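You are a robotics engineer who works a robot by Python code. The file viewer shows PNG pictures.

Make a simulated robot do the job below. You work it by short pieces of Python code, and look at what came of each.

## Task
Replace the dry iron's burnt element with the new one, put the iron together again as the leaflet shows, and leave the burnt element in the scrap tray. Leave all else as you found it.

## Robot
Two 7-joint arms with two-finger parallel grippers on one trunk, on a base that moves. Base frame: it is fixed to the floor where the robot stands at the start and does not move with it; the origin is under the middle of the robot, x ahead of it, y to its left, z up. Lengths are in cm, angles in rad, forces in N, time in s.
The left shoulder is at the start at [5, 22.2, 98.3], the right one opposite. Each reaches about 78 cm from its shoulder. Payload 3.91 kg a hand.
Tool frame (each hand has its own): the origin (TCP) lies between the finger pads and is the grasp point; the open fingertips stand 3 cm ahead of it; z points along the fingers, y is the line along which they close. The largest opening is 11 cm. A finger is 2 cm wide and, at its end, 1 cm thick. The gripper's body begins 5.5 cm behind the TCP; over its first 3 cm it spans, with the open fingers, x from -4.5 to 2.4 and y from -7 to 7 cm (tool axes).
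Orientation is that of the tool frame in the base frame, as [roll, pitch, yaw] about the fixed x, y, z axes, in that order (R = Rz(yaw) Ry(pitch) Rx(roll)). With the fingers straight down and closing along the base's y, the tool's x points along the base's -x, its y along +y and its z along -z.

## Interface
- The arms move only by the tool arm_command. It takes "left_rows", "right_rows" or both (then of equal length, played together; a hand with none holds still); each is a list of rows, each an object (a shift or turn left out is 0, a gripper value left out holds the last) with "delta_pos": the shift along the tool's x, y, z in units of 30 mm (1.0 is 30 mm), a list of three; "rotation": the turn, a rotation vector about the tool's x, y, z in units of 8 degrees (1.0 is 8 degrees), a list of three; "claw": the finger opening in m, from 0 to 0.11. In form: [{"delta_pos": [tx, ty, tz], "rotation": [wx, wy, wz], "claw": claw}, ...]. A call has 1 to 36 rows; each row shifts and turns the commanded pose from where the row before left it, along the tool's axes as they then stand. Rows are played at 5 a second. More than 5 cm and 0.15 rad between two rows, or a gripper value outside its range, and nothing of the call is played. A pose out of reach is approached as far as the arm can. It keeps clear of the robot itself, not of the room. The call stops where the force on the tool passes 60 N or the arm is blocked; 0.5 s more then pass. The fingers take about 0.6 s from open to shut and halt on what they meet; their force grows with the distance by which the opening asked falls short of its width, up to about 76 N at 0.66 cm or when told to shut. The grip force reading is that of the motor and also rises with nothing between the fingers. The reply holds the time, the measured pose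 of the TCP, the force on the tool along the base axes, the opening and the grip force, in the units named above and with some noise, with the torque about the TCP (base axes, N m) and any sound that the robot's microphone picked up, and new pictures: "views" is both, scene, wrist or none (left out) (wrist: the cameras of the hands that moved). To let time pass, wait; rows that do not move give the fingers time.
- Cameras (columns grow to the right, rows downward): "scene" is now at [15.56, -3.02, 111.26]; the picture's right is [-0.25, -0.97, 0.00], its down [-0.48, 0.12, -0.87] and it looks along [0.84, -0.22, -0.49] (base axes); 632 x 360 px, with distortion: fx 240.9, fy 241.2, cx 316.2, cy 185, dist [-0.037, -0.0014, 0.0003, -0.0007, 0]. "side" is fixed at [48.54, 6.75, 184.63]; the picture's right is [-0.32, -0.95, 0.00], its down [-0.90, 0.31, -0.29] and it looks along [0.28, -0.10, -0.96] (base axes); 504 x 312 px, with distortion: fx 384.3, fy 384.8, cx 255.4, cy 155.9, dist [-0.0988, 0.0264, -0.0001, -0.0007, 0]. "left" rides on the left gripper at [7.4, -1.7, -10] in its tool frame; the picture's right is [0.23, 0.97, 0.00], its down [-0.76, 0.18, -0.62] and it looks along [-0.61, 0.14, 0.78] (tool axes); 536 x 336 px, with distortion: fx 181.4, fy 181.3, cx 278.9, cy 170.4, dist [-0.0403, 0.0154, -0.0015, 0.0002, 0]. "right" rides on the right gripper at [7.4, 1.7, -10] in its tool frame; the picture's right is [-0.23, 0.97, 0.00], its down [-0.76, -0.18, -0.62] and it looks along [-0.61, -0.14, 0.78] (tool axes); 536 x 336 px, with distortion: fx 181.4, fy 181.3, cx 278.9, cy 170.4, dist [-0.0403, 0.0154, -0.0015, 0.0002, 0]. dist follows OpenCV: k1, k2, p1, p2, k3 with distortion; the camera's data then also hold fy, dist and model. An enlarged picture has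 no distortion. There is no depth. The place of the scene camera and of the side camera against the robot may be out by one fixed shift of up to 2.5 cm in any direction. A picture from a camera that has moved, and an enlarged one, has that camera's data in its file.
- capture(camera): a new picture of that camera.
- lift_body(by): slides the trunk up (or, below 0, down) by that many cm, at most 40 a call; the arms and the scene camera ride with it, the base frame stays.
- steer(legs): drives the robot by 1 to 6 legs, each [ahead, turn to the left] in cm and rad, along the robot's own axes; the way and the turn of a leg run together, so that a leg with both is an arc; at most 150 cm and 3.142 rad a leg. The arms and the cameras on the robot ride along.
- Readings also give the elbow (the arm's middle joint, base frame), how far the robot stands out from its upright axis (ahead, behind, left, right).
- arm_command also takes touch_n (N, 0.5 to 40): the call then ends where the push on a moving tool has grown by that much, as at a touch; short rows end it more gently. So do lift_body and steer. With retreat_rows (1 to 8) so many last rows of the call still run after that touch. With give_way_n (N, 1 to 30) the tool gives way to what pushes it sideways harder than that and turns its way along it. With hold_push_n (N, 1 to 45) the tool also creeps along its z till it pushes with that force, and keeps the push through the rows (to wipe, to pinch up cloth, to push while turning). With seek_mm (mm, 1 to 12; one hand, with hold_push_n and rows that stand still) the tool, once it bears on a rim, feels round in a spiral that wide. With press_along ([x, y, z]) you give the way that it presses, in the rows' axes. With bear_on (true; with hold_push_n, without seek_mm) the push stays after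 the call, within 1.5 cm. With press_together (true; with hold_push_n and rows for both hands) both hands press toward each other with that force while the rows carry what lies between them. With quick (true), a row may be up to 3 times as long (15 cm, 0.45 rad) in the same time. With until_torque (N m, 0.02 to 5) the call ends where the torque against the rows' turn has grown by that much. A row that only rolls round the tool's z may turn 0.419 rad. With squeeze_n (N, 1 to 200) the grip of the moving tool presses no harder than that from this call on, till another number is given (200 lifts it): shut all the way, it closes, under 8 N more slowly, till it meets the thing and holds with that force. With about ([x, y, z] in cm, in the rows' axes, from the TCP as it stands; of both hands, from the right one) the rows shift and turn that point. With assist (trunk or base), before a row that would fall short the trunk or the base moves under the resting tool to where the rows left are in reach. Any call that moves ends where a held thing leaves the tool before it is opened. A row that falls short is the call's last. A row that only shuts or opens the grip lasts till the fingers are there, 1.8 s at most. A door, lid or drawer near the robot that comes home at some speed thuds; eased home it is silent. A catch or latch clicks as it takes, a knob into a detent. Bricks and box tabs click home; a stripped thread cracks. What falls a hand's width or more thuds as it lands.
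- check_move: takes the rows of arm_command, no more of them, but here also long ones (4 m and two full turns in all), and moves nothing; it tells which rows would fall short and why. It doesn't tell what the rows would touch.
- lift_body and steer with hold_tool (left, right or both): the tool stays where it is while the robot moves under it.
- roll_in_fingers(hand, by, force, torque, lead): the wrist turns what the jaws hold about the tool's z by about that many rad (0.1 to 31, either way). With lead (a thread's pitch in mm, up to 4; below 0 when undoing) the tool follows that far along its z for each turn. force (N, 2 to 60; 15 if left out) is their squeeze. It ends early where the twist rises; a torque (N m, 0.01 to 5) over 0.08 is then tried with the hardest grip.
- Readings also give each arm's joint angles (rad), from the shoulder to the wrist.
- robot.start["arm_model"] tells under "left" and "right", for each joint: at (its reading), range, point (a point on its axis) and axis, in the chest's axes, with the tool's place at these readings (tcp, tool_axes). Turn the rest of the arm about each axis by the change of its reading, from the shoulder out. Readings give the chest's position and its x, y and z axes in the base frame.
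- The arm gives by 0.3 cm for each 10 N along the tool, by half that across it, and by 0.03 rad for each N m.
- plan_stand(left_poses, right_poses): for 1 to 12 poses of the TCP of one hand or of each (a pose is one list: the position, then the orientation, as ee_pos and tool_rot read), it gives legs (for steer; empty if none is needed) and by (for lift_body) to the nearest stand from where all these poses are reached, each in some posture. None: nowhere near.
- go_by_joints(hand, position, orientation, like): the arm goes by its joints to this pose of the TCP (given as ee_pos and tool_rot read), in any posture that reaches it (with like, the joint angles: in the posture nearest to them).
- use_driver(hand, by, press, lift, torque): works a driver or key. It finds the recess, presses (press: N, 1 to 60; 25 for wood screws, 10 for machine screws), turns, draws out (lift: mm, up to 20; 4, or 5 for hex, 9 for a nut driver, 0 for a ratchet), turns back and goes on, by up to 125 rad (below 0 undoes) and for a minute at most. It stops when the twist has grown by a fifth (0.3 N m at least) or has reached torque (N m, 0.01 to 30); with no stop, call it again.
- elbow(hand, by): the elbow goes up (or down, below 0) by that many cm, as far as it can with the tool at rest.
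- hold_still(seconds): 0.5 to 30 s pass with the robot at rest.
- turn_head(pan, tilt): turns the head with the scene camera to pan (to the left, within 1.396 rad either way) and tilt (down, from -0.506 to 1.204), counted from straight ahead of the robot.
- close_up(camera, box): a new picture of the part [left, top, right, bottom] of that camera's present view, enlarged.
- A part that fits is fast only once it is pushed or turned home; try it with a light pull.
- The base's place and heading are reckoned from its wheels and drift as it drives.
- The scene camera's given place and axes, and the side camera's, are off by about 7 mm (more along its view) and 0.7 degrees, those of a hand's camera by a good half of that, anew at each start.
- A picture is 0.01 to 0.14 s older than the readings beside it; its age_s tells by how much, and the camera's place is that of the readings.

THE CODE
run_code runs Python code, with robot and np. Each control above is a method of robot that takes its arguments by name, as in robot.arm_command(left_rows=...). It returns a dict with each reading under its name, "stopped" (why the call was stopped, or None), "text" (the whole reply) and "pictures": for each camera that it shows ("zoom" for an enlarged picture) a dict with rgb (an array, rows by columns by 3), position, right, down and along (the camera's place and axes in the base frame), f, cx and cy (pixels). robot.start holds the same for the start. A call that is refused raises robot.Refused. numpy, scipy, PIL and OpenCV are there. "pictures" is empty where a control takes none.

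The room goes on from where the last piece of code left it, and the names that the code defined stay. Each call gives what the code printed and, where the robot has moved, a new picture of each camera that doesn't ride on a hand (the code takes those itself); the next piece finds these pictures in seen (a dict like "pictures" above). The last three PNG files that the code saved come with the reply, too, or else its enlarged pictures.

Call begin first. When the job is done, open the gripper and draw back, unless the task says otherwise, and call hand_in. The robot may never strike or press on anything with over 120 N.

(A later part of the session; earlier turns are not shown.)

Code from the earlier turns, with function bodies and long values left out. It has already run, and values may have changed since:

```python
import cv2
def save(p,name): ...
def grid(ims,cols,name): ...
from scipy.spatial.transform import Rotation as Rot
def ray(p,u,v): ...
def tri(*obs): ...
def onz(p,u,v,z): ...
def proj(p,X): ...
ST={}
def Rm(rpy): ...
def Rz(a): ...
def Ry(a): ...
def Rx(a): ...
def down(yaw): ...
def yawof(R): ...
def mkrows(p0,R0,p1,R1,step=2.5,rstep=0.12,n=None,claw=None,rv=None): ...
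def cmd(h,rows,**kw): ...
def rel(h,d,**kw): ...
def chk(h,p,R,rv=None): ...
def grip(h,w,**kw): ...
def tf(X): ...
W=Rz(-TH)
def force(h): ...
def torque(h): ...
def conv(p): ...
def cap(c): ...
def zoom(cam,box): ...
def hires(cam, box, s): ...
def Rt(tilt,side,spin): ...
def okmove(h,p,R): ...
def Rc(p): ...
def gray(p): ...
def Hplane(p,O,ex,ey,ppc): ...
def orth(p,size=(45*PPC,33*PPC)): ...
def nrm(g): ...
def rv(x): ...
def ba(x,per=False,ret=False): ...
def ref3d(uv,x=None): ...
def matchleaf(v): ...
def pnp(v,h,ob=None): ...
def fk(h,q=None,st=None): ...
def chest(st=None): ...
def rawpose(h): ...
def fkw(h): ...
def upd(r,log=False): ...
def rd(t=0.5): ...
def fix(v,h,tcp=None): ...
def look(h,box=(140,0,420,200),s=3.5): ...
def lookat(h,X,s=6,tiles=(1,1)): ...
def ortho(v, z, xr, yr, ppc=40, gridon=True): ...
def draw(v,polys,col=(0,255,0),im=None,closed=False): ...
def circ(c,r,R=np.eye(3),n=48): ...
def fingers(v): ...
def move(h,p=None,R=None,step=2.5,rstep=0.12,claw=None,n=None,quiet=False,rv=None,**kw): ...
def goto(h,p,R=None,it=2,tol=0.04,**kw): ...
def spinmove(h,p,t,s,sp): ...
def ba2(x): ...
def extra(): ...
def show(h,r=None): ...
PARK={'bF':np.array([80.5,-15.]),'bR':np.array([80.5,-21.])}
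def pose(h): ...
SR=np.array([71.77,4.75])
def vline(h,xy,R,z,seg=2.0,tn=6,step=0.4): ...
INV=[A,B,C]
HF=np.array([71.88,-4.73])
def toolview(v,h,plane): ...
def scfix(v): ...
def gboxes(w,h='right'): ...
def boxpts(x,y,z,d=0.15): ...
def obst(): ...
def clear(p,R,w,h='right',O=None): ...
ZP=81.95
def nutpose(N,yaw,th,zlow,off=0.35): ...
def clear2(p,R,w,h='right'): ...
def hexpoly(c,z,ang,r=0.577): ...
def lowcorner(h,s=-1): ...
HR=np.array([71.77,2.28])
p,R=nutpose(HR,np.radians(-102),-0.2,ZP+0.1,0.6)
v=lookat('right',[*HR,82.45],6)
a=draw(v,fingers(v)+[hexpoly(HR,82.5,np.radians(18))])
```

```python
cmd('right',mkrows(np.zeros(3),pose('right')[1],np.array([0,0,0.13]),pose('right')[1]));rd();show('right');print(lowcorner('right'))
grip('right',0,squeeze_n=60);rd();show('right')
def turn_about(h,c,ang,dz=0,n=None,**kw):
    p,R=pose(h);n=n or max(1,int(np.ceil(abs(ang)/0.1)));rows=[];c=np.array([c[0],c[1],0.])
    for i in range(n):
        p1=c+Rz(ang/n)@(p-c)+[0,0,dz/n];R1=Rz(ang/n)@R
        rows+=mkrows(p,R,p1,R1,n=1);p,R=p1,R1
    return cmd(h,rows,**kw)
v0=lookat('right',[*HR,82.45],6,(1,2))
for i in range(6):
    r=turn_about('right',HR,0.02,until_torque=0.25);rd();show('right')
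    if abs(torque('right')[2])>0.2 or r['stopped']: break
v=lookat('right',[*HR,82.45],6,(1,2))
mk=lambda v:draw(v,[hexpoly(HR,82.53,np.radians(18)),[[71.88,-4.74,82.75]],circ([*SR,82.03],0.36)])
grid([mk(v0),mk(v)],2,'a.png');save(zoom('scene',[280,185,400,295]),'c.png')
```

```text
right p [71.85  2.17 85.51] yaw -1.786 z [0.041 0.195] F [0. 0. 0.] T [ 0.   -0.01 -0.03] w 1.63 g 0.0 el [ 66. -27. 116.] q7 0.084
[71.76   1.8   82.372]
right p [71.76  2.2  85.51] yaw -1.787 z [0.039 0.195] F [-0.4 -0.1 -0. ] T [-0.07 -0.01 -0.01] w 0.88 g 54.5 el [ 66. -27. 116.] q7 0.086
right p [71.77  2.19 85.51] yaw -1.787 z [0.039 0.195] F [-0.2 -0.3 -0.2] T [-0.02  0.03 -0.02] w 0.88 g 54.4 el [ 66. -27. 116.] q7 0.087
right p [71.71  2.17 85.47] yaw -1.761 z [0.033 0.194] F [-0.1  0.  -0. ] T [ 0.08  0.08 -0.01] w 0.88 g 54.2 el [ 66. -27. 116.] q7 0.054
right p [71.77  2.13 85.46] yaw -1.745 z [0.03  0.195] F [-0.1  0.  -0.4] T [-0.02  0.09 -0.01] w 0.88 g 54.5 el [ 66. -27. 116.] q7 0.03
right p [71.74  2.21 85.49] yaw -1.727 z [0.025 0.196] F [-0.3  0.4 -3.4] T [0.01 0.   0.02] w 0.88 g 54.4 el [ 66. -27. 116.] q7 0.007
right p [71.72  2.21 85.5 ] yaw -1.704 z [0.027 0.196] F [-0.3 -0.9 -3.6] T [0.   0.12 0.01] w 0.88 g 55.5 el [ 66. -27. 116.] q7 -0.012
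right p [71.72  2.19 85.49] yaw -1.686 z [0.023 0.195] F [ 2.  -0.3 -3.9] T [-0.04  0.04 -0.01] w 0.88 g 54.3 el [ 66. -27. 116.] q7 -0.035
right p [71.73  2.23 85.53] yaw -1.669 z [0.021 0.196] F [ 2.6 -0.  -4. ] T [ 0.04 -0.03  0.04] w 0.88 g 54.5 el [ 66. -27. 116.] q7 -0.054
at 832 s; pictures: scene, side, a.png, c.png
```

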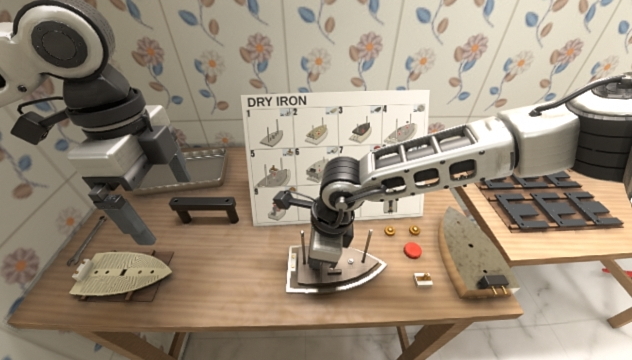

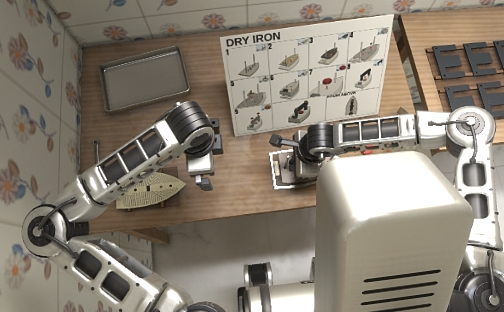

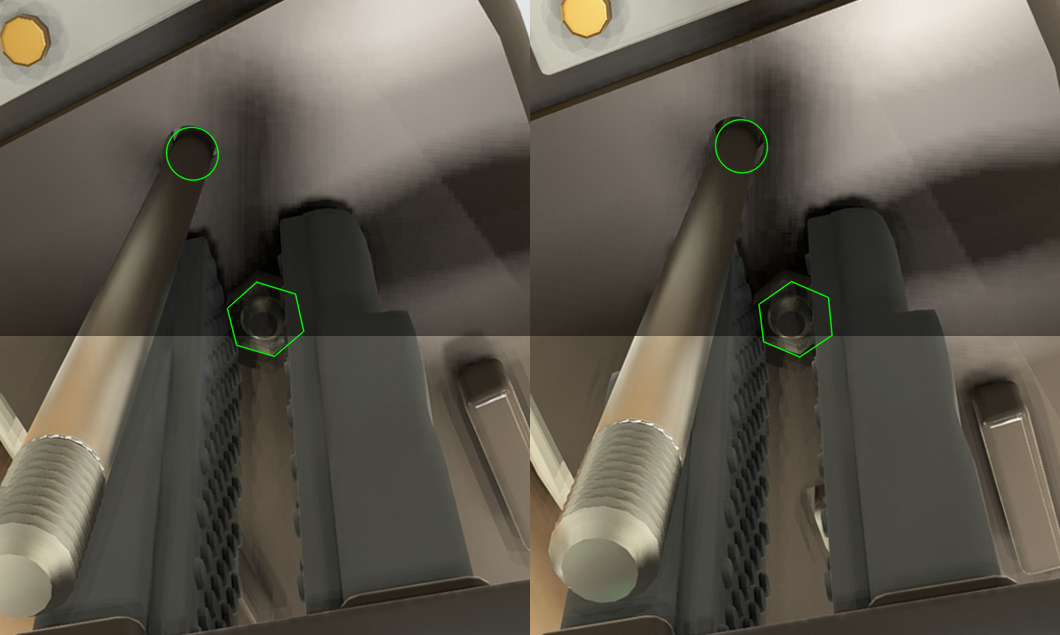

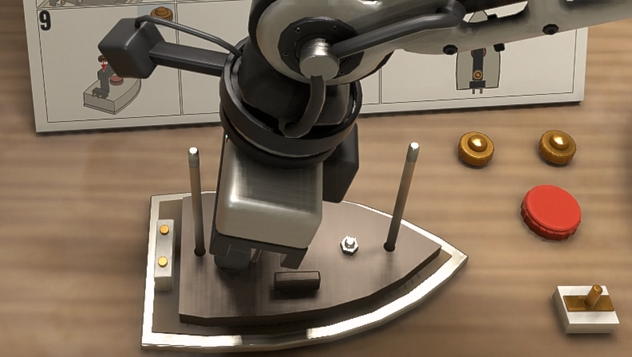

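```python
ZC=82.2
def arcrows(p,R,c,ang,dz=0,n=None):
    n=n or max(1,int(np.ceil(abs(ang)/0.11)));rows=[];c=np.array([c[0],c[1],0.])
    for i in range(n):
        p1=c+Rz(ang/n)@(p-c)+[0,0,dz/n];R1=Rz(ang/n)@R
        rows+=mkrows(p,R,p1,R1,n=1);p,R=p1,R1
    return rows
def yawt(h):
    y=pose(h)[1][:,1];return float(np.arctan2(-y[0],y[1]))
def wrap(a): return (a+np.pi)%(2*np.pi)-np.pi
def settle(h,p,R,tol=0.07,it=3):
    for i in range(it):
        p1,R1=pose(h)
        if np.linalg.norm(p1-p)<tol and np.linalg.norm(Rot.from_matrix(R1.T@R).as_rotvec())<0.012: break
        r=move(h,p,R,quiet=True);rd()
    return pose(h)[0]-p
def back(h,N,yaw,zl,w=1.55):
    cmd(h,[{'claw':w/100},{}]);p,R=pose(h)
    r=cmd(h,arcrows(p,R,N,wrap(yaw-yawt(h))));rd()
    assert not r['stopped'],r['stopped']
    return settle(h,*nutpose(N,yaw,-0.2,zl,0.6))
def nutpic(h,N,z,ang=None):
    v=lookat(h,[*N,z],6);im=draw(v,[hexpoly(N,z,yawt(h)+np.pi/3*0 if ang is None else ang)])
    return im[66:266,165:365]
h='right';N=HR
turned=yawt(h)-(-1.787)
grip(h,1.55);rd();settle(h,*nutpose(N,yawt(h),-0.2,ZC+0.1,0.6));show(h)
pics=[nutpic(h,N,82.53)]
cmd(h,[{'claw':0},{}],squeeze_n=20);rd();y0=yawt(h);turn_about(h,N,np.radians(-61)-y0,until_torque=0.25);rd();show(h);turned+=yawt(h)-y0
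for i in range(5):
    e=back(h,N,np.radians(-121),ZC+0.1+turned/62.83)
    pics.append(nutpic(h,N,82.53+turned/62.83))
    cmd(h,[{'claw':0},{}],squeeze_n=20);w0=ST[h+'_width'];f0=force(h);y0=yawt(h)
    r=turn_about(h,N,np.pi/3,dz=0.0167,until_torque=0.25);rd();turned+=yawt(h)-y0
    print(i,'err',np.round(e,2),'w',w0,ST[h+'_width'],'F',np.round(f0,1),np.round(force(h),1),'T',np.round(torque(h),2),'turns %.2f'%(turned/6.283),r['stopped'],extra())
    if r['stopped']: break
grid(pics,6,'a.png')
```

```text
right p [71.64  2.18 85.36] yaw -1.666 z [0.02  0.194] F [ 0.2 -0.  -0. ] T [ 0.01 -0.04 -0.03] w 1.58 g 0.0 el [ 66. -27. 116.] q7 -0.056
right p [71.74  2.09 85.5 ] yaw -1.660 z [0.018 0.196] F [ 0.4 -0.1 -0.3] T [ 0.01  0.01 -0.02] w 1.58 g 0.0 el [ 65. -27. 117.] q7 -0.07
right p [71.85  2.17 85.48] yaw -1.060 z [-0.089  0.173] F [ 2.8 -0.4 -0.2] T [-0.03 -0.05  0.  ] w 0.91 g 39.5 el [ 66. -26. 115.] q7 -0.806
0 err [-0.04 -0.14 -0.07] w 0.9 0.9 F [-0.  -0.1  0.3] [-0.1  2.7 -0.1] T [ 0.1   0.   -0.02] turns 0.28 None []
1 err [-0.02 -0.02 -0.  ] w 0.93 0.93 F [-0.5  0.4  0. ] [ 3.3 -0.6 -0.1] T [-0.01 -0.07 -0.02] turns 0.45 None []
2 err [ 0.02  0.05 -0.07] w 0.88 0.88 F [ 0.2 -0.3 -0.1] [ 3.1 -0.3 -0.2] T [ 0.03 -0.04 -0.01] turns 0.61 None []
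3 err [ 0.06 -0.03 -0.  ] w 0.9 0.9 F [-0.3  0.3  0.1] [ 0.4 -0.6 -0.1] T [ 0.03 -0.    0.  ] turns 0.78 None []
4 err [ 0.01 -0.03  0.05] w 0.91 0.91 F [-0.4 -0.1  0.2] [1.6 0.2 2.6] T [ 0.01  0.   -0.04] turns 0.95 None []
at 891 s; pictures: scene, side, a.png
```

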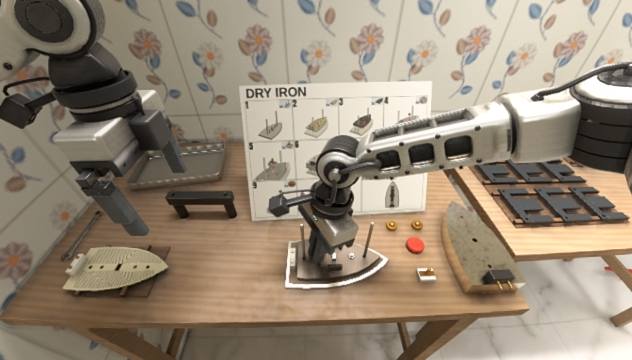

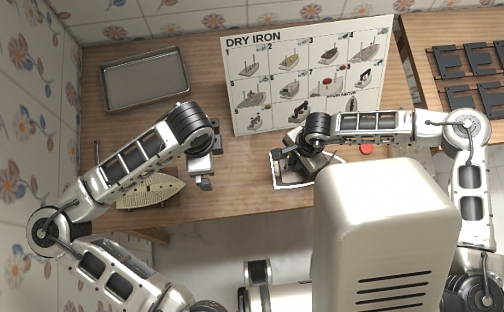

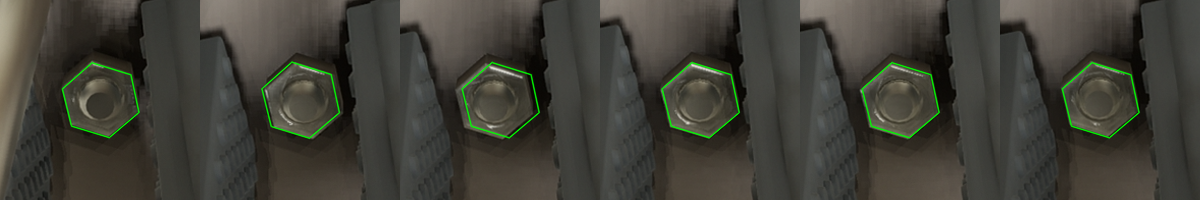

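```python
def nudge(h,d,**kw):
    R=pose(h)[1];r=cmd(h,mkrows(np.zeros(3),R,np.array(d,float),R,step=0.15),**kw);rd();return r
def pulltest(h):
    z0=pose(h)[0][2];tot=0
    for k in range(3):
        nudge(h,[0,0,0.17]);tot+=0.17;f=force(h)[2]
        if f<-2.5: 
            nudge(h,[0,0,-tot]);return True,f
    return False,f
def undo(h,N,ys,n,test_from=1.4):
    global turned
    pics=[]
    for i in range(n):
        e=back(h,N,ys,ZC+0.1+turned/62.83)
        pics.append(nutpic(h,N,82.53+turned/62.83))
        cmd(h,[{'claw':0},{}],squeeze_n=20);w0=ST[h+'_width'];y0=yawt(h)
        r=turn_about(h,N,np.pi/3,dz=0.0167,until_torque=0.25);rd();turned+=wrap(yawt(h)-y0)
        s='%d err %s w %.2f %.2f F %s T %s turns %.2f'%(i,np.round(e,2),w0,ST[h+'_width'],np.round(force(h),1),np.round(torque(h),2),turned/6.283)
        if r['stopped'] or w0<0.7: print(s,r['stopped']);break
        if turned/6.283>test_from:
            on,f=pulltest(h);s+=' pull %.1f'%f
            if not on: print(s,'OFF');pics.append(nutpic(h,N,83.03+turned/62.83));break
        print(s,*extra())
    grid(pics,7,'a.png')
undo('right',HR,np.radians(-121),12);show('right');print(ST['chest position'])
```

```text
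0 err [-0.03  0.01  0.04] w 0.90 0.90 F [-2.9 -2.2  0.8] T [-0.05  0.1   0.01] turns 1.11
1 err [-0.01 -0.06 -0.04] w 0.92 0.92 F [ 0.4 -0.4 -0.3] T [0.01 0.03 0.02] turns 1.28
2 err [ 0.02 -0.03 -0.02] w 0.87 0.87 F [ 2.9 -0.1  0.2] T [-0.08 -0.05  0.04] turns 1.45 pull -3.8
3 err [ 0.    0.   -0.01] w 0.92 0.92 F [ 2.6 -1.  -0.5] T [-0.02 -0.11 -0.02] turns 1.62 pull -4.8
4 err [ 0.02  0.02 -0.02] w 0.88 0.88 F [3.8 1.6 2. ] T [ 0.07 -0.11 -0.06] turns 1.78 pull 0.2 OFF
right p [71.67  2.05 86.04] yaw -1.064 z [-0.104  0.181] F [-0.2 -0.1  0.2] T [ 0.   -0.01 -0.02] w 0.0 g 0.1 el [ 66. -27. 117.] q7 -0.819
[31.97, -3.92, 117.24]
at 944 s; pictures: scene, side, a.png
```

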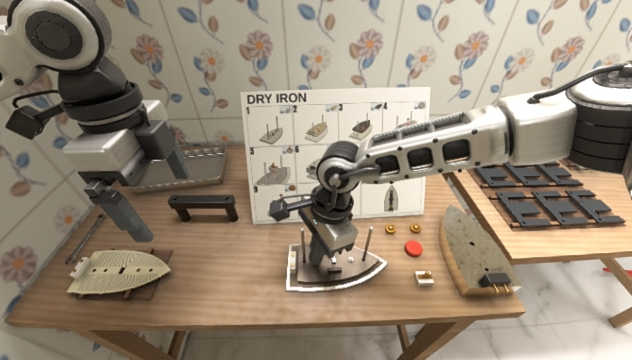

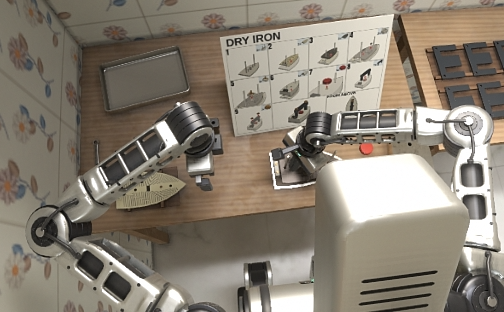

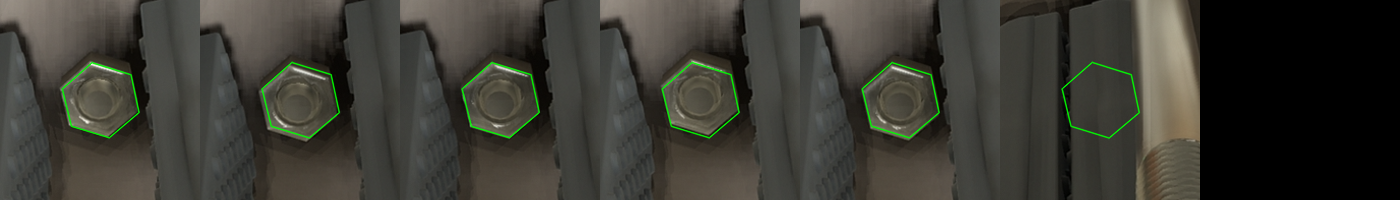

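```python
nudge('right',[0,0,1.0]);grip('right',2.0);rd()
p,R=nutpose(HR,np.radians(-95),-0.2,ZC+2.0,0.6);goto('right',p,R,it=0)
v=lookat('right',[*HR,82.6],6,(1,2));save(cv2.resize(draw(v,[hexpoly(HR,82.7,np.radians(-61))]),None,fx=1.5,fy=1.5),'a.png');save(zoom('scene',[270,195,400,305]),'c.png')
```

```text
right p [71.65  2.06 87.11] yaw -1.064 z [-0.104  0.181] F [ 0.  -0.1 -0.2] T [-0.    0.01  0.  ] w 2.0 g 0.1 el [ 66. -27. 117.] q7 -0.813
right p [71.84  2.14 87.44] yaw -1.658 z [0.014 0.202] F [-0.3 -0.   0. ] T [0.   0.   0.01] w 2.0 g 0.1 el [ 65. -27. 118.] q7 -0.082
at 950 s; pictures: scene, side, a.png, c.png
```

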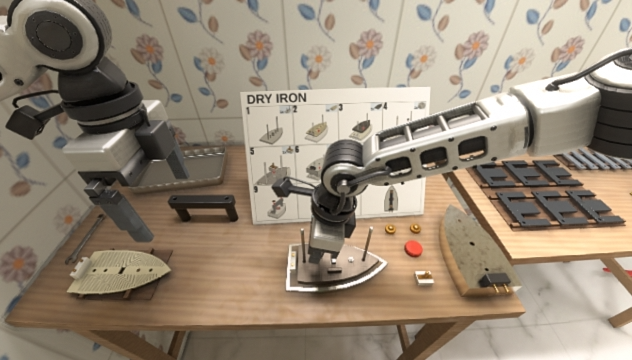

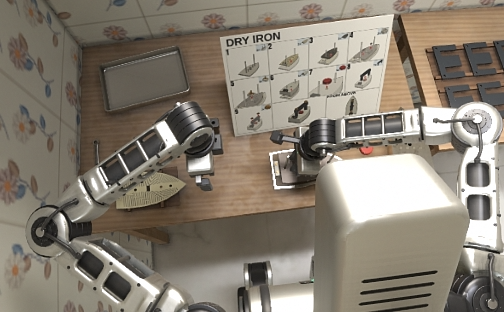

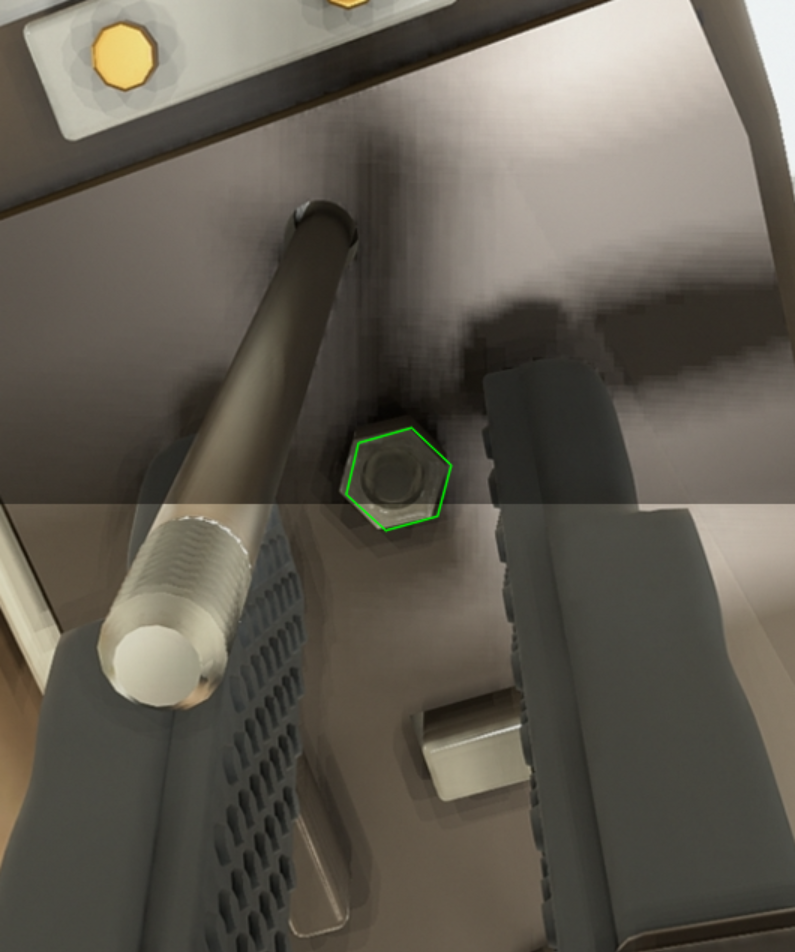

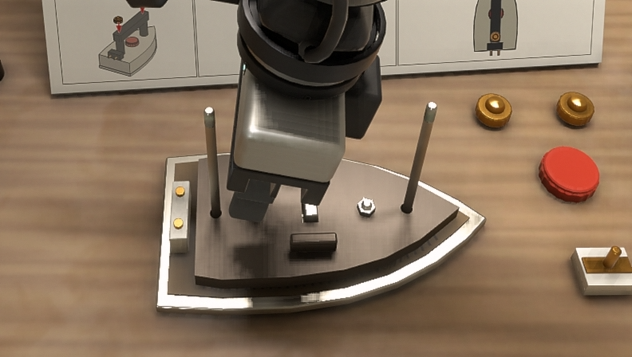

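```python
def pulltest(h):
    tot=0
    for k in range(3):
        nudge(h,[0,0,0.14]);tot+=0.14;f=force(h)[2]
        if f<-2.2: 
            nudge(h,[0,0,-tot]);return True,f
    return False,f
def undo(h,N,ys,n,test_from=1.4):
    global turned
    pics=[]
    for i in range(n):
        e=back(h,N,ys,ZC+0.08)
        pics.append(nutpic(h,N,82.53+turned/62.83))
        cmd(h,[{'claw':0},{}],squeeze_n=15);w0=ST[h+'_width'];y0=yawt(h)
        r=turn_about(h,N,np.pi/3,dz=0.0167,until_torque=0.25);rd();turned+=wrap(yawt(h)-y0)
        s='%d err %s w %.2f %.2f g %.0f F %s T %s turns %.2f'%(i,np.round(e,2),w0,ST[h+'_width'],ST[h+'_grip_force'],np.round(force(h),1),np.round(torque(h),2),turned/6.283)
        if r['stopped'] or w0<0.7: print(s,r['stopped']);break
        if turned/6.283>test_from:
            on,f=pulltest(h);s+=' pull %.1f'%f
            if not on: print(s,'OFF',ST[h+'_width']);pics.append(nutpic(h,N,82.95+turned/62.83));break
        print(s,*extra())
    grid(pics,7,'a.png')
HR=np.array([71.75,2.27])
p,R=nutpose(HR,np.radians(-121),-0.2,ZC+1.0,0.6);goto('right',p,R,it=1,claw=1.55)
move('right',p-[0,0,0.88],R,step=0.15,touch_n=3);rd()
undo('right',HR,np.radians(-121),12);show('right');print(ST['chest position'])
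```

```text
right p [71.62  2.09 86.35] yaw -2.110 z [0.102 0.167] F [-0.2 -0.4  0.2] T [-0.02 -0.04  0.01] w 1.68 g 0.1 el [ 66. -26. 119.] q7 0.529
right p [71.61  2.1  85.57] yaw -2.114 z [0.104 0.172] F [ 0.5 -0.3 -0.7] T [-0.02 -0.    0.  ] w 1.67 g 0.0 el [ 66. -26. 118.] q7 0.536
0 err [0.06 0.01 0.01] w 0.90 0.90 g 44 F [1.7 2.4 0.1] T [ 0.05 -0.07 -0.02] turns 1.95 pull -6.2
1 err [ 0.01 -0.    0.02] w 0.94 0.94 g 24 F [-0.1  3.2  1. ] T [ 0.08 -0.02 -0.02] turns 2.11 pull -2.3
2 err [0.03 0.   0.02] w 0.93 0.93 g 43 F [ 2.4 -0.4  0.2] T [ 0.03 -0.09 -0.01] turns 2.28 pull -5.3
3 err [-0.05  0.02  0.  ] w 0.93 0.93 g 37 F [ 2.8 -2.5 -0.1] T [-0.04 -0.06  0.  ] turns 2.45 pull -2.5
4 err [0.07 0.05 0.06] w 0.99 0.99 g 10 F [ 2.5  2.5 -0. ] T [ 0.08 -0.07  0.03] turns 2.62 pull -3.6
5 err [0.02 0.04 0.02] w 0.92 0.92 g 42 F [-1.6  1.5  0.3] T [0.12 0.12 0.05] turns 2.78 pull -4.7
6 err [0.04 0.03 0.02] w 0.97 0.97 g 9 F [-2.7  1.1  2.2] T [0.03 0.12 0.02] turns 2.95 pull -2.2
7 err [0.05 0.02 0.02] w 0.89 0.89 g 41 F [ 2.8 -3.1 -0.1] T [-0.08 -0.02  0.03] turns 3.12 pull -6.7
8 err [-0.03  0.01 -0.04] w 0.92 0.92 g 46 F [-2.8  2.1  0.2] T [0.03 0.02 0.  ] turns 3.28 pull -4.3
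9 err [-0.01  0.03 -0.07] w 0.91 0.91 g 37 F [2.6 2.5 0.4] T [ 0.08 -0.04  0.01] turns 3.45 pull -2.5
10 err [ 0.07 -0.05  0.12] w 0.95 0.95 g 11 F [ 0.2 -0.3  2.7] T [0.   0.03 0.01] turns 3.62 pull -4.9
11 err [0.05 0.02 0.05] w 0.87 0.87 g 42 F [-1.2 -0.5 -0. ] T [ 0.01 -0.02  0.01] turns 3.78 pull -5.3
right p [71.96  2.12 85.43] yaw -1.063 z [-0.097  0.17 ] F [-0.3 -0.3  0.2] T [-0.01  0.01  0.01] w 0.87 g 42.7 el [ 66. -26. 117.] q7 -0.826
[31.93, -3.9, 119.16]
at 1096 s; pictures: scene, side, a.png
```

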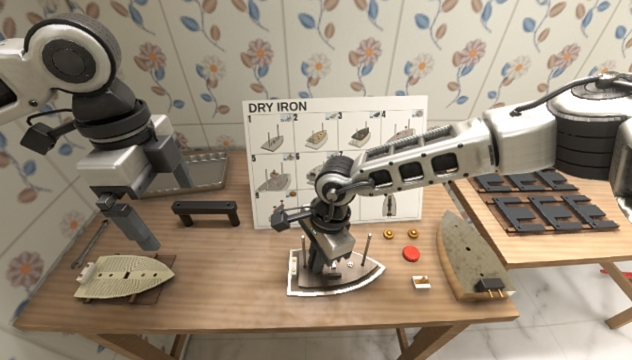

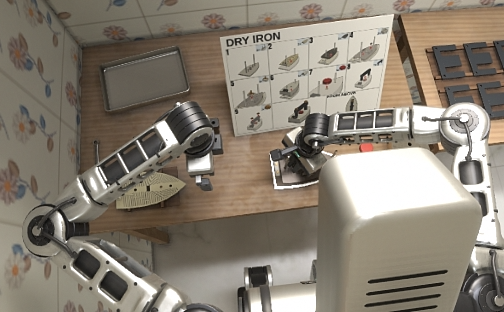

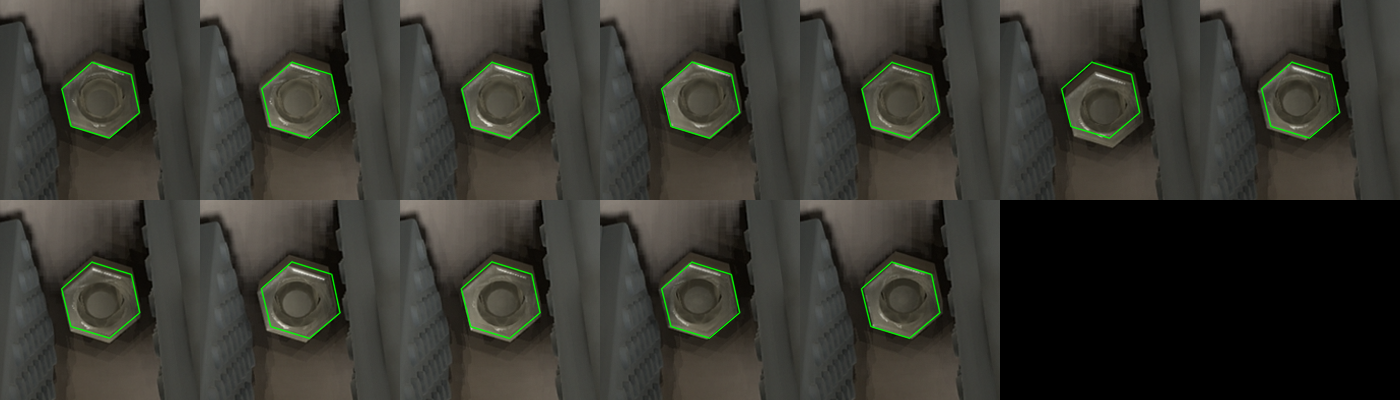

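```python
undo('right',HR,np.radians(-121),8);show('right')
v=lookat('right',[*HR,83.3],6,(1,1));save(cv2.resize(v['rgb'],None,fx=2,fy=2),'b.png')
```

```text
0 err [-0.06 -0.01  0.02] w 0.96 0.96 g 10 F [ 2.7 -0.7  0.3] T [-0.04 -0.06  0.  ] turns 3.95 pull -4.5
1 err [-0.02  0.05  0.04] w 0.91 0.91 g 41 F [-2.4 -0.1  0. ] T [-0.02  0.05  0.03] turns 4.12 pull 0.1 OFF 0.91
right p [72.07  2.04 85.87] yaw -1.065 z [-0.095  0.177] F [0.1 0.5 0.1] T [ 0.01 -0.01 -0.05] w 0.91 g 41.2 el [ 66. -26. 118.] q7 -0.833
at 1121 s; pictures: scene, side, a.png, b.png
```

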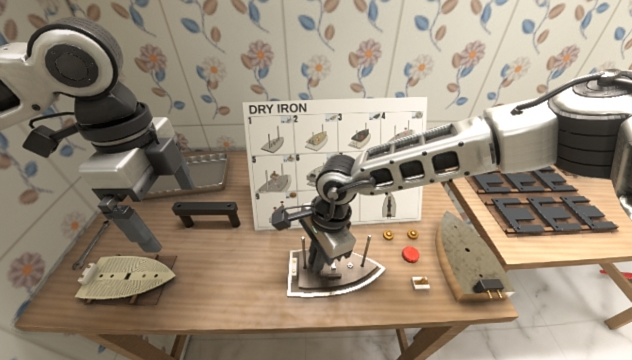

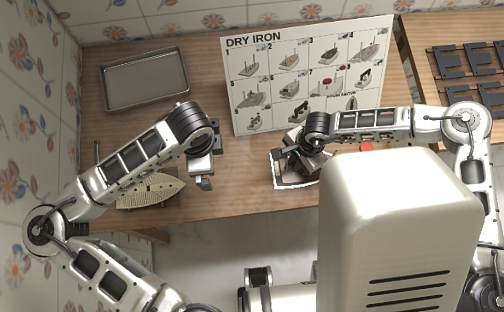

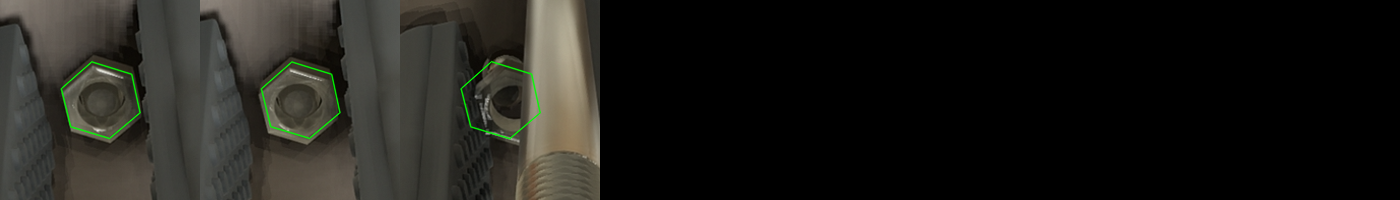

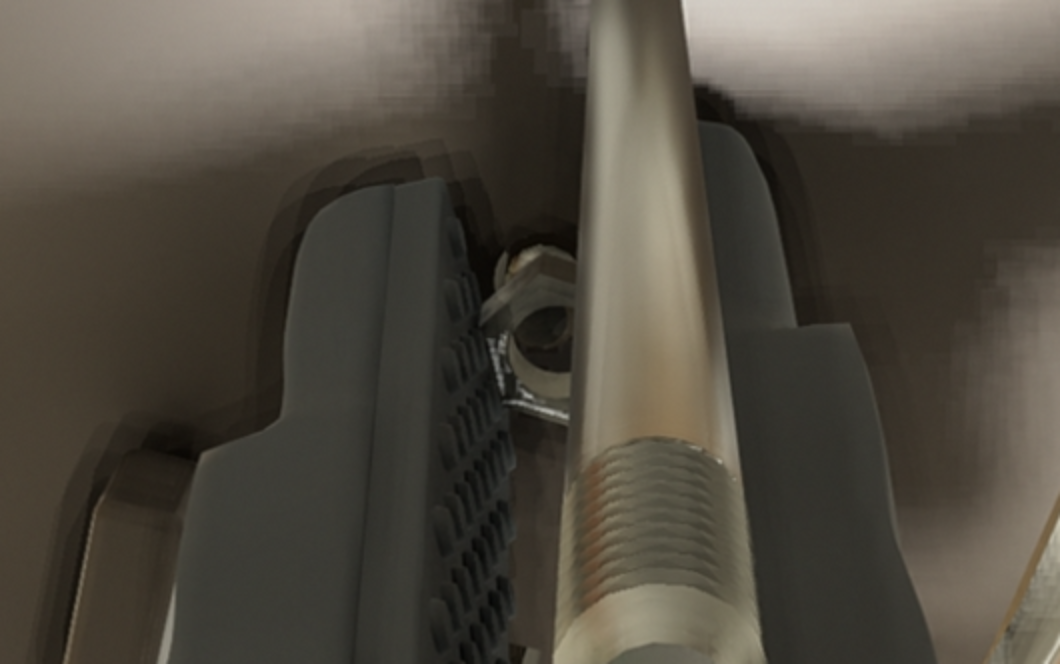

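```python
nudge('right',[0,0,1.0]);show('right')
def hexpark(h,P,yaw,y_mid):
    p,R=nutpose(HR if y_mid<0 else HF,y_mid,-0.2,ZC+2.0,0.6);goto(h,p,R,it=0,rstep=0.08)
    v=lookat(h,lowcorner(h)+[0,0,0.6],6);a=v['rgb']
    goto(h,p+[0,0,10.5],R,it=0,step=1.5)
    p,R=nutpose(P,yaw,-0.2,79.95+1.0,0.6);goto(h,[p[0],p[1],97],R,it=0,step=1.5);goto(h,p,R,it=1,step=1.5)
    rel(h,[0,0,-1.4],step=0.08,touch_n=2.5);rd();show(h);print(lowcorner(h))
    b=lookat(h,[*P,80.6],6)['rgb']
    grip(h,1.7);rd();c=lookat(h,[*P,80.6],6)
    rel(h,[0,0,2],step=0.5);rel(h,[0,0,13]);rd()
    grid([a,b,draw(c,[hexpoly(P,80.4,yaw)])],3,'a.png')
PARK['nR']=np.array([81.,3.])
hexpark('right',PARK['nR'],np.radians(-90),np.radians(-90))
```

```text
right p [72.08  1.97 86.8 ] yaw -1.067 z [-0.096  0.175] F [0.1 0.  0.2] T [-0.02 -0.05  0.  ] w 0.91 g 41.0 el [ 66. -26. 119.] q7 -0.829
right p [71.64  2.22 87.44] yaw -1.566 z [0.005 0.202] F [ 0.   0.1 -0.1] T [0.04 0.01 0.02] w 0.91 g 41.6 el [ 66. -26. 121.] q7 -0.176
right p [71.71  2.02 97.81] yaw -1.566 z [-0.003  0.203] F [ 0.2 -0.  -0.2] T [-0.02  0.02  0.03] w 0.91 g 41.0 el [ 65. -28. 126.] q7 -0.222
right p [80.95  2.72 96.95] yaw -1.572 z [-0.001  0.197] F [-0.  -0.4 -0.4] T [-0.01 -0.04  0.  ] w 0.91 g 41.1 el [ 66. -25. 122.] q7 -0.536
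right p [81.17  2.74 84.07] yaw -1.574 z [-0.001  0.197] F [-0.1 -0.3 -0.3] T [-0.03 -0.02 -0.02] w 0.91 g 41.1 el [ 66. -22. 115.] q7 -0.595
right p [81.21  2.72 83.21] yaw -1.572 z [-0.001  0.196] F [ 0.7  0.1 -0.9] T [-0.02 -0.    0.01] w 0.91 g 41.2 el [ 66. -22. 115.] q7 -0.611 STOP stopped in row 16 (right hand): the force on the tool changed by as much as was asked; the commanded pose now 
right p [81.18  2.74 83.19] yaw -1.572 z [-0.003  0.198] F [ 0.2 -0.2  0.2] T [ 0.   -0.01  0.01] w 0.91 g 41.7 el [ 66. -22. 115.] q7 -0.611
[81.172  2.352 80.05 ]
right p [81.23  2.72 83.23] yaw -1.572 z [-0.001  0.198] F [ 0.1 -0.1  0. ] T [0.03 0.01 0.01] w 1.7 g 0.1 el [ 66. -22. 115.] q7 -0.611
right p [81.21  2.68 85.21] yaw -1.573 z [-0.002  0.197] F [-0.3  0.  -0.1] T [0.03 0.02 0.02] w 1.7 g 0.0 el [ 66. -23. 116.] q7 -0.592
right p [81.12  2.57 98.14] yaw -1.574 z [-0.002  0.197] F [-0.7  0.4  0.2] T [-0.    0.01  0.  ] w 1.7 g 0.0 el [ 66. -25. 123.] q7 -0.539
at 1143 s; pictures: scene, side, a.png
```

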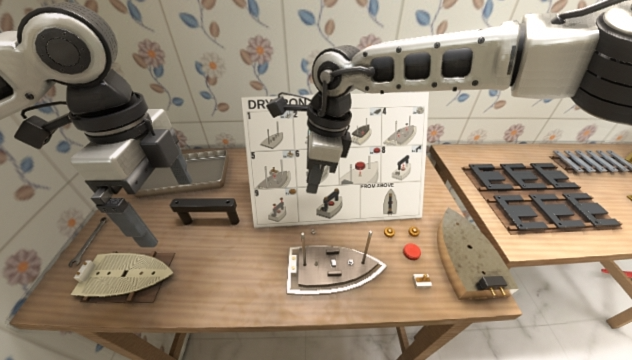

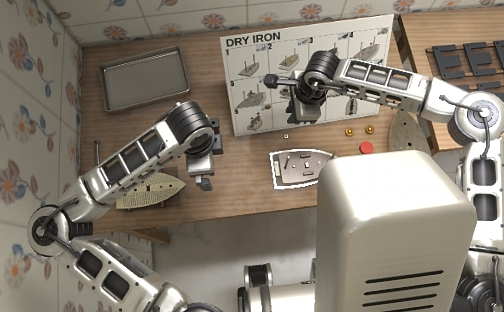

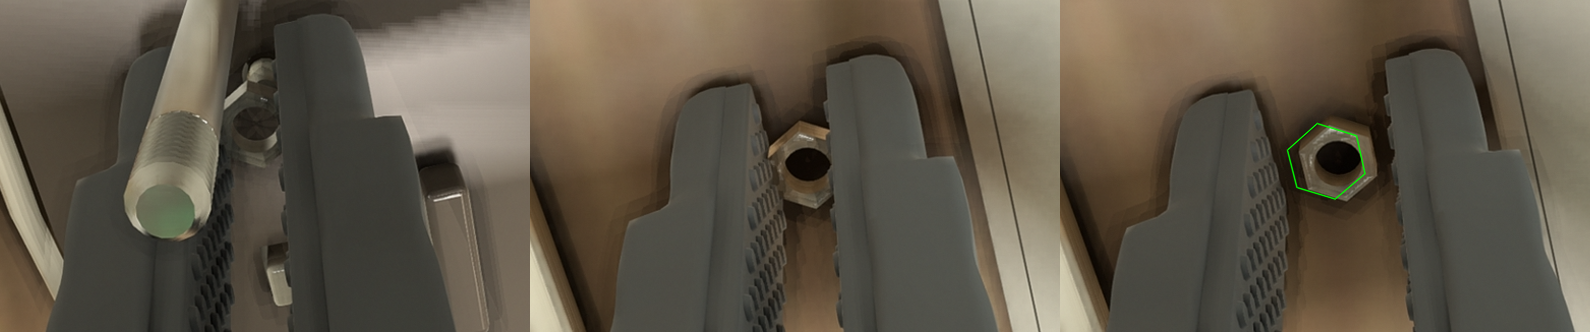

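```python
def gbj(h,p,R,like):
    r=upd(robot.go_by_joints(hand=h,position=[float(x) for x in W.T@np.array(p,float)],orientation=[float(x) for x in Rot.from_matrix(W.T@R).as_euler('xyz')],like=[float(x) for x in like]));rd();show(h);print(ST[h+'_joint angles']);return r
goto('right',[70,-12,108],down(0),it=0)
q=np.array(ST['right_joint angles']);print(q)
like=q.copy();like[4]+=np.pi;like[5]*=-1;like[6]+=np.pi-np.pi/2
try: gbj('right',[70,-12,108],down(np.pi/2),like)
except robot.Refused as e: print('refused',e)
```

```text
right p [ 70.08 -11.84 107.93] yaw -0.001 z [ 0.006 -0.001] F [-0.5  0.2  0. ] T [-0.01 -0.01 -0.03] w 1.7 g 0.0 el [ 58. -38. 128.] q7 -1.93
[ 1.99   0.742 -1.77   2.    -1.262  1.525 -1.93 ]
right p [ 69.99 -11.96 107.97] yaw 1.571 z [ 0.001 -0.003] F [-0.2  0.1  0. ] T [-0.01  0.03 -0.01] w 1.7 g 0.0 el [ 58. -39. 127.] q7 -0.356
[1.95, 0.752, -1.712, 1.997, 1.868, -1.567, -0.356]
at 1152 s; pictures: scene, side
```

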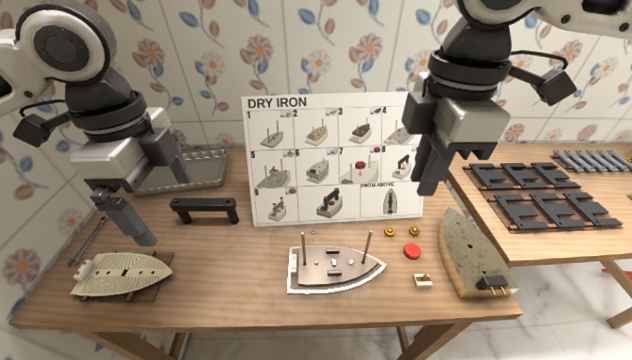

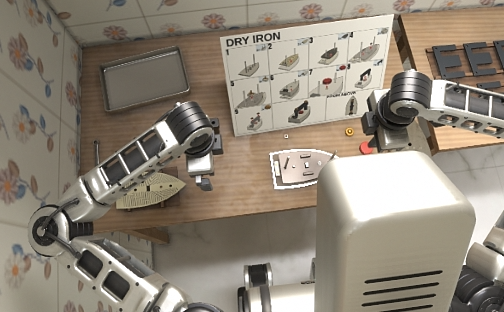

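```python
HF=np.array([71.84,-4.73])
p,R=nutpose(HF,np.radians(78),-0.2,ZC+0.1,0.6)
print([np.round(clear2(*nutpose(HF,np.radians(y),-0.2,ZC+0.1,0.6),1.55),2) for y in(59,90,119)])
goto('right',p+[0,0,14],R,it=0,claw=1.6)
goto('right',p+[0,0,4],R,step=1,touch_n=4,it=1)
goto('right',p+[0,0,1.0],R,step=0.5,touch_n=3)
v=lookat('right',[*HF,82.5],6);a=draw(v,[hexpoly(HF,82.53,np.radians(18))])
save(cv2.resize(a,None,fx=2,fy=2),'a.png');save(ortho(v,82.53,(70.8,72.8),(-5.7,-3.7),200),'b.png');print(ST['right_joint angles'])
```

```text
[array([0.75, 0.45, 1.01]), array([1.15, 1.05, 1.28]), array([0.86, 0.55, 1.  ])]
right p [71.8  -4.6  99.49] yaw 1.362 z [-0.041 -0.194] F [ 0.1 -0.1 -0. ] T [-0.03 -0.03 -0.03] w 1.72 g 0.1 el [ 65. -28. 125.] q7 -0.007
right p [71.96 -4.62 89.32] yaw 1.362 z [-0.043 -0.194] F [-0.3  0.1  0.3] T [0.01 0.01 0.01] w 1.69 g 0.0 el [ 66. -27. 119.] q7 0.012
right p [71.89 -4.51 86.48] yaw 1.362 z [-0.043 -0.195] F [-0.1  0.1 -0. ] T [-0.01  0.03  0.01] w 1.69 g 0.0 el [ 66. -26. 117.] q7 0.016
[1.578, 0.286, -2.004, 1.669, 1.539, -1.339, 0.016]
at 1164 s; pictures: scene, side, a.png, b.png
```

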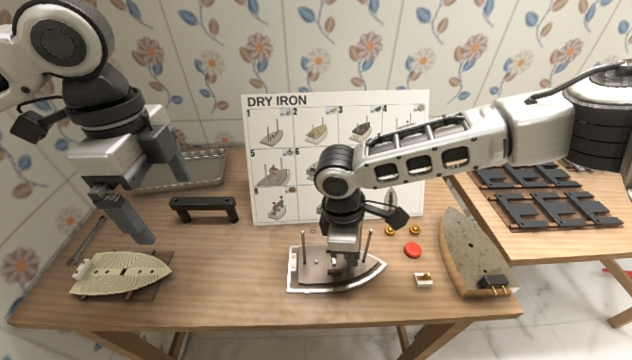

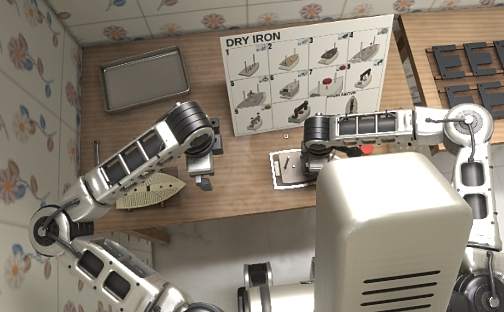

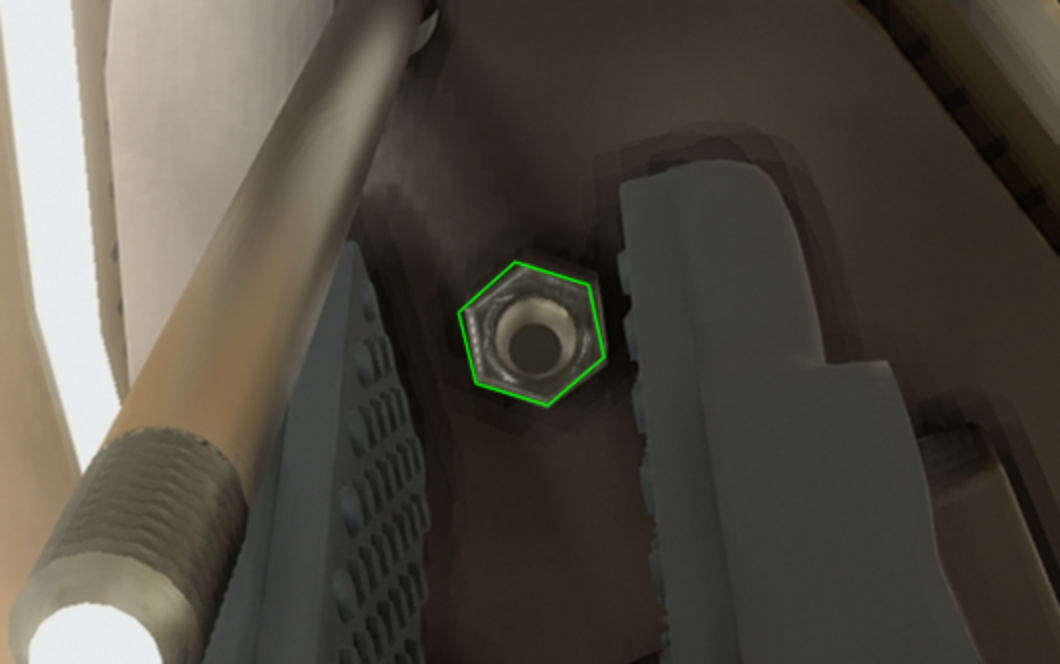

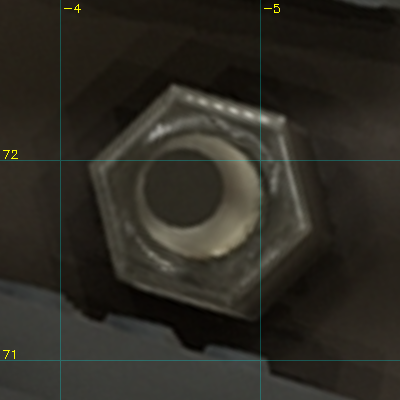

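```python
HF=np.array([71.82,-4.71]);h='right'
p,R=nutpose(HF,np.radians(78),-0.2,ZC-0.3,0.6)
move(h,p,R,step=0.07,touch_n=3);rd();print(lowcorner(h))
nudge(h,[0,0,0.1]);show(h)
cmd(h,[{'claw':0},{}],squeeze_n=50);rd();show(h);y0=yawt(h)
for i in range(8):
    r=turn_about(h,HF,0.012,until_torque=0.25);T=[]
    for k in range(4): rd();T.append(torque(h)[2])
    print('%.3f'%(yawt(h)-y0),'Tz %.3f'%np.mean(T),np.round(force(h),1),ST[h+'_width'],r['stopped'],extra())
    if abs(np.mean(T))>0.2 or r['stopped']: break
turned=yawt(h)-y0
```

```text
right p [71.9  -4.61 85.34] yaw 1.361 z [-0.042 -0.196] F [0.5 0.5 0. ] T [ 0.01 -0.03  0.03] w 1.69 g 0.1 el [ 66. -26. 117.] q7 0.016 STOP stopped in row 21 (right hand): the force on the tool changed by as much as was asked; the commanded pose now 
[71.998 -4.246 82.19 ]
right p [71.94 -4.58 85.46] yaw 1.361 z [-0.042 -0.194] F [-0.2 -0.3 -0.2] T [ 0.01 -0.01  0.01] w 1.69 g 0.1 el [ 66. -26. 117.] q7 0.016
right p [71.92 -4.51 85.52] yaw 1.360 z [-0.035 -0.194] F [-0.3  0.1  0.2] T [-0.05 -0.02 -0.06] w 0.91 g 48.0 el [ 66. -26. 117.] q7 0.026
0.007 Tz -0.033 [-0.1  2.8  0.1] 0.91 None []
0.018 Tz -0.020 [ 0.3  0.2 -0. ] 0.91 None []
0.031 Tz -0.005 [-0.  -0.1  0.8] 0.91 None []
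0.044 Tz -0.012 [ 0.2 -0.4  0.1] 0.91 None []
0.052 Tz -0.002 [-0.2  0.1 -0.3] 0.91 None []
0.072 Tz -0.010 [-2.2 -0.1  0.5] 0.91 None []
0.080 Tz -0.020 [-3.4 -0.2  0.3] 0.91 None []
0.092 Tz -0.013 [ 0.2 -0.2  2.6] 0.91 None []
at 1192 s; pictures: scene, side
```

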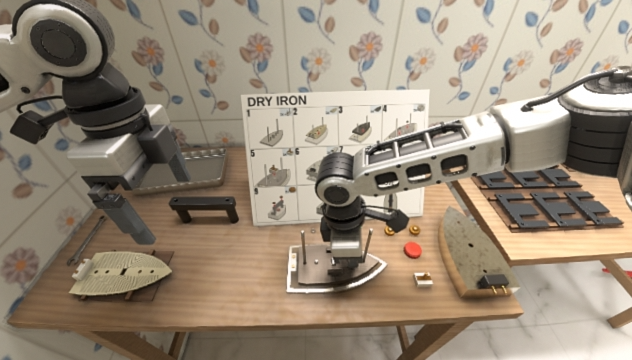

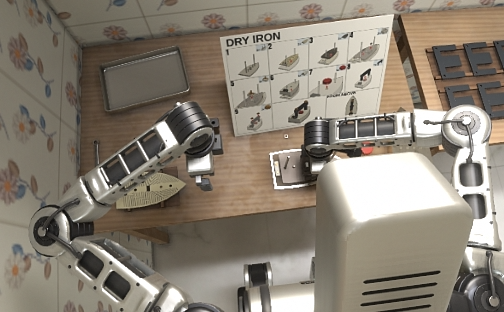

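```python
y0=yawt(h);turn_about(h,HF,np.radians(119)-y0,until_torque=0.25);rd();show(h);turned+=yawt(h)-y0
undo('right',HF,np.radians(59),12,test_from=3.5);show('right')
```

```text
right p [71.86 -4.55 85.43] yaw 2.077 z [ 0.096 -0.174] F [ 0.1 -2.7  1.1] T [-0.06  0.01 -0.02] w 0.91 g 47.5 el [ 66. -26. 118.] q7 -0.546
0 err [-0.01  0.03  0.1 ] w 0.99 0.99 g 13 F [ 2.8 -0.1  0.2] T [ 0.03 -0.12  0.02] turns 0.28
1 err [-0.01  0.01 -0.08] w 0.89 0.90 g 42 F [-1.9  3.1 -0.2] T [0.11 0.02 0.02] turns 0.45
2 err [-0.   -0.03  0.05] w 0.93 0.93 g 38 F [ 2.8  0.7 -0.2] T [ 0.04 -0.12 -0.01] turns 0.62
3 err [ 0.03 -0.05 -0.01] w 0.95 0.95 g 12 F [ 1.   0.8 -0.2] T [0.07 0.01 0.  ] turns 0.78
4 err [ 0.02  0.05 -0.  ] w 0.92 0.92 g 41 F [-3.5  0.3 -0.2] T [ 0.    0.09 -0.01] turns 0.95
5 err [-0.03 -0.1   0.03] w 0.90 0.90 g 38 F [-2.3 -4.4  2.8] T [-0.15  0.09 -0.04] turns 1.12
6 err [-0.01  0.04 -0.03] w 0.90 0.90 g 35 F [ 2.5 -1.9 -0. ] T [-0.03 -0.08  0.  ] turns 1.28
7 err [ 0.04 -0.03  0.04] w 0.93 0.93 g 11 F [ 0.3 -0.2  2.7] T [-0.03  0.01  0.02] turns 1.45
8 err [-0.05  0.08  0.05] w 0.89 0.89 g 41 F [-3.1  2.  -0.1] T [0.05 0.05 0.  ] turns 1.62
9 err [ 0.02  0.01 -0.01] w 0.90 0.90 g 33 F [0.9 0.3 0.2] T [ 0.02 -0.04  0.  ] turns 1.78
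10 err [-0.01 -0.    0.05] w 0.94 0.94 g 16 F [-1.4 -3.2  0.7] T [-0.05  0.02 -0.03] turns 1.95
11 err [ 0.01 -0.07  0.01] w 0.88 0.88 g 42 F [-3.9  2.2  0.1] T [0.09 0.12 0.03] turns 2.12
right p [71.75 -4.55 85.47] yaw 2.077 z [ 0.105 -0.173] F [-3.9  2.2  0.1] T [0.09 0.12 0.03] w 0.88 g 41.8 el [ 65. -27. 116.] q7 -0.555
at 1313 s; pictures: scene, side, a.png
```

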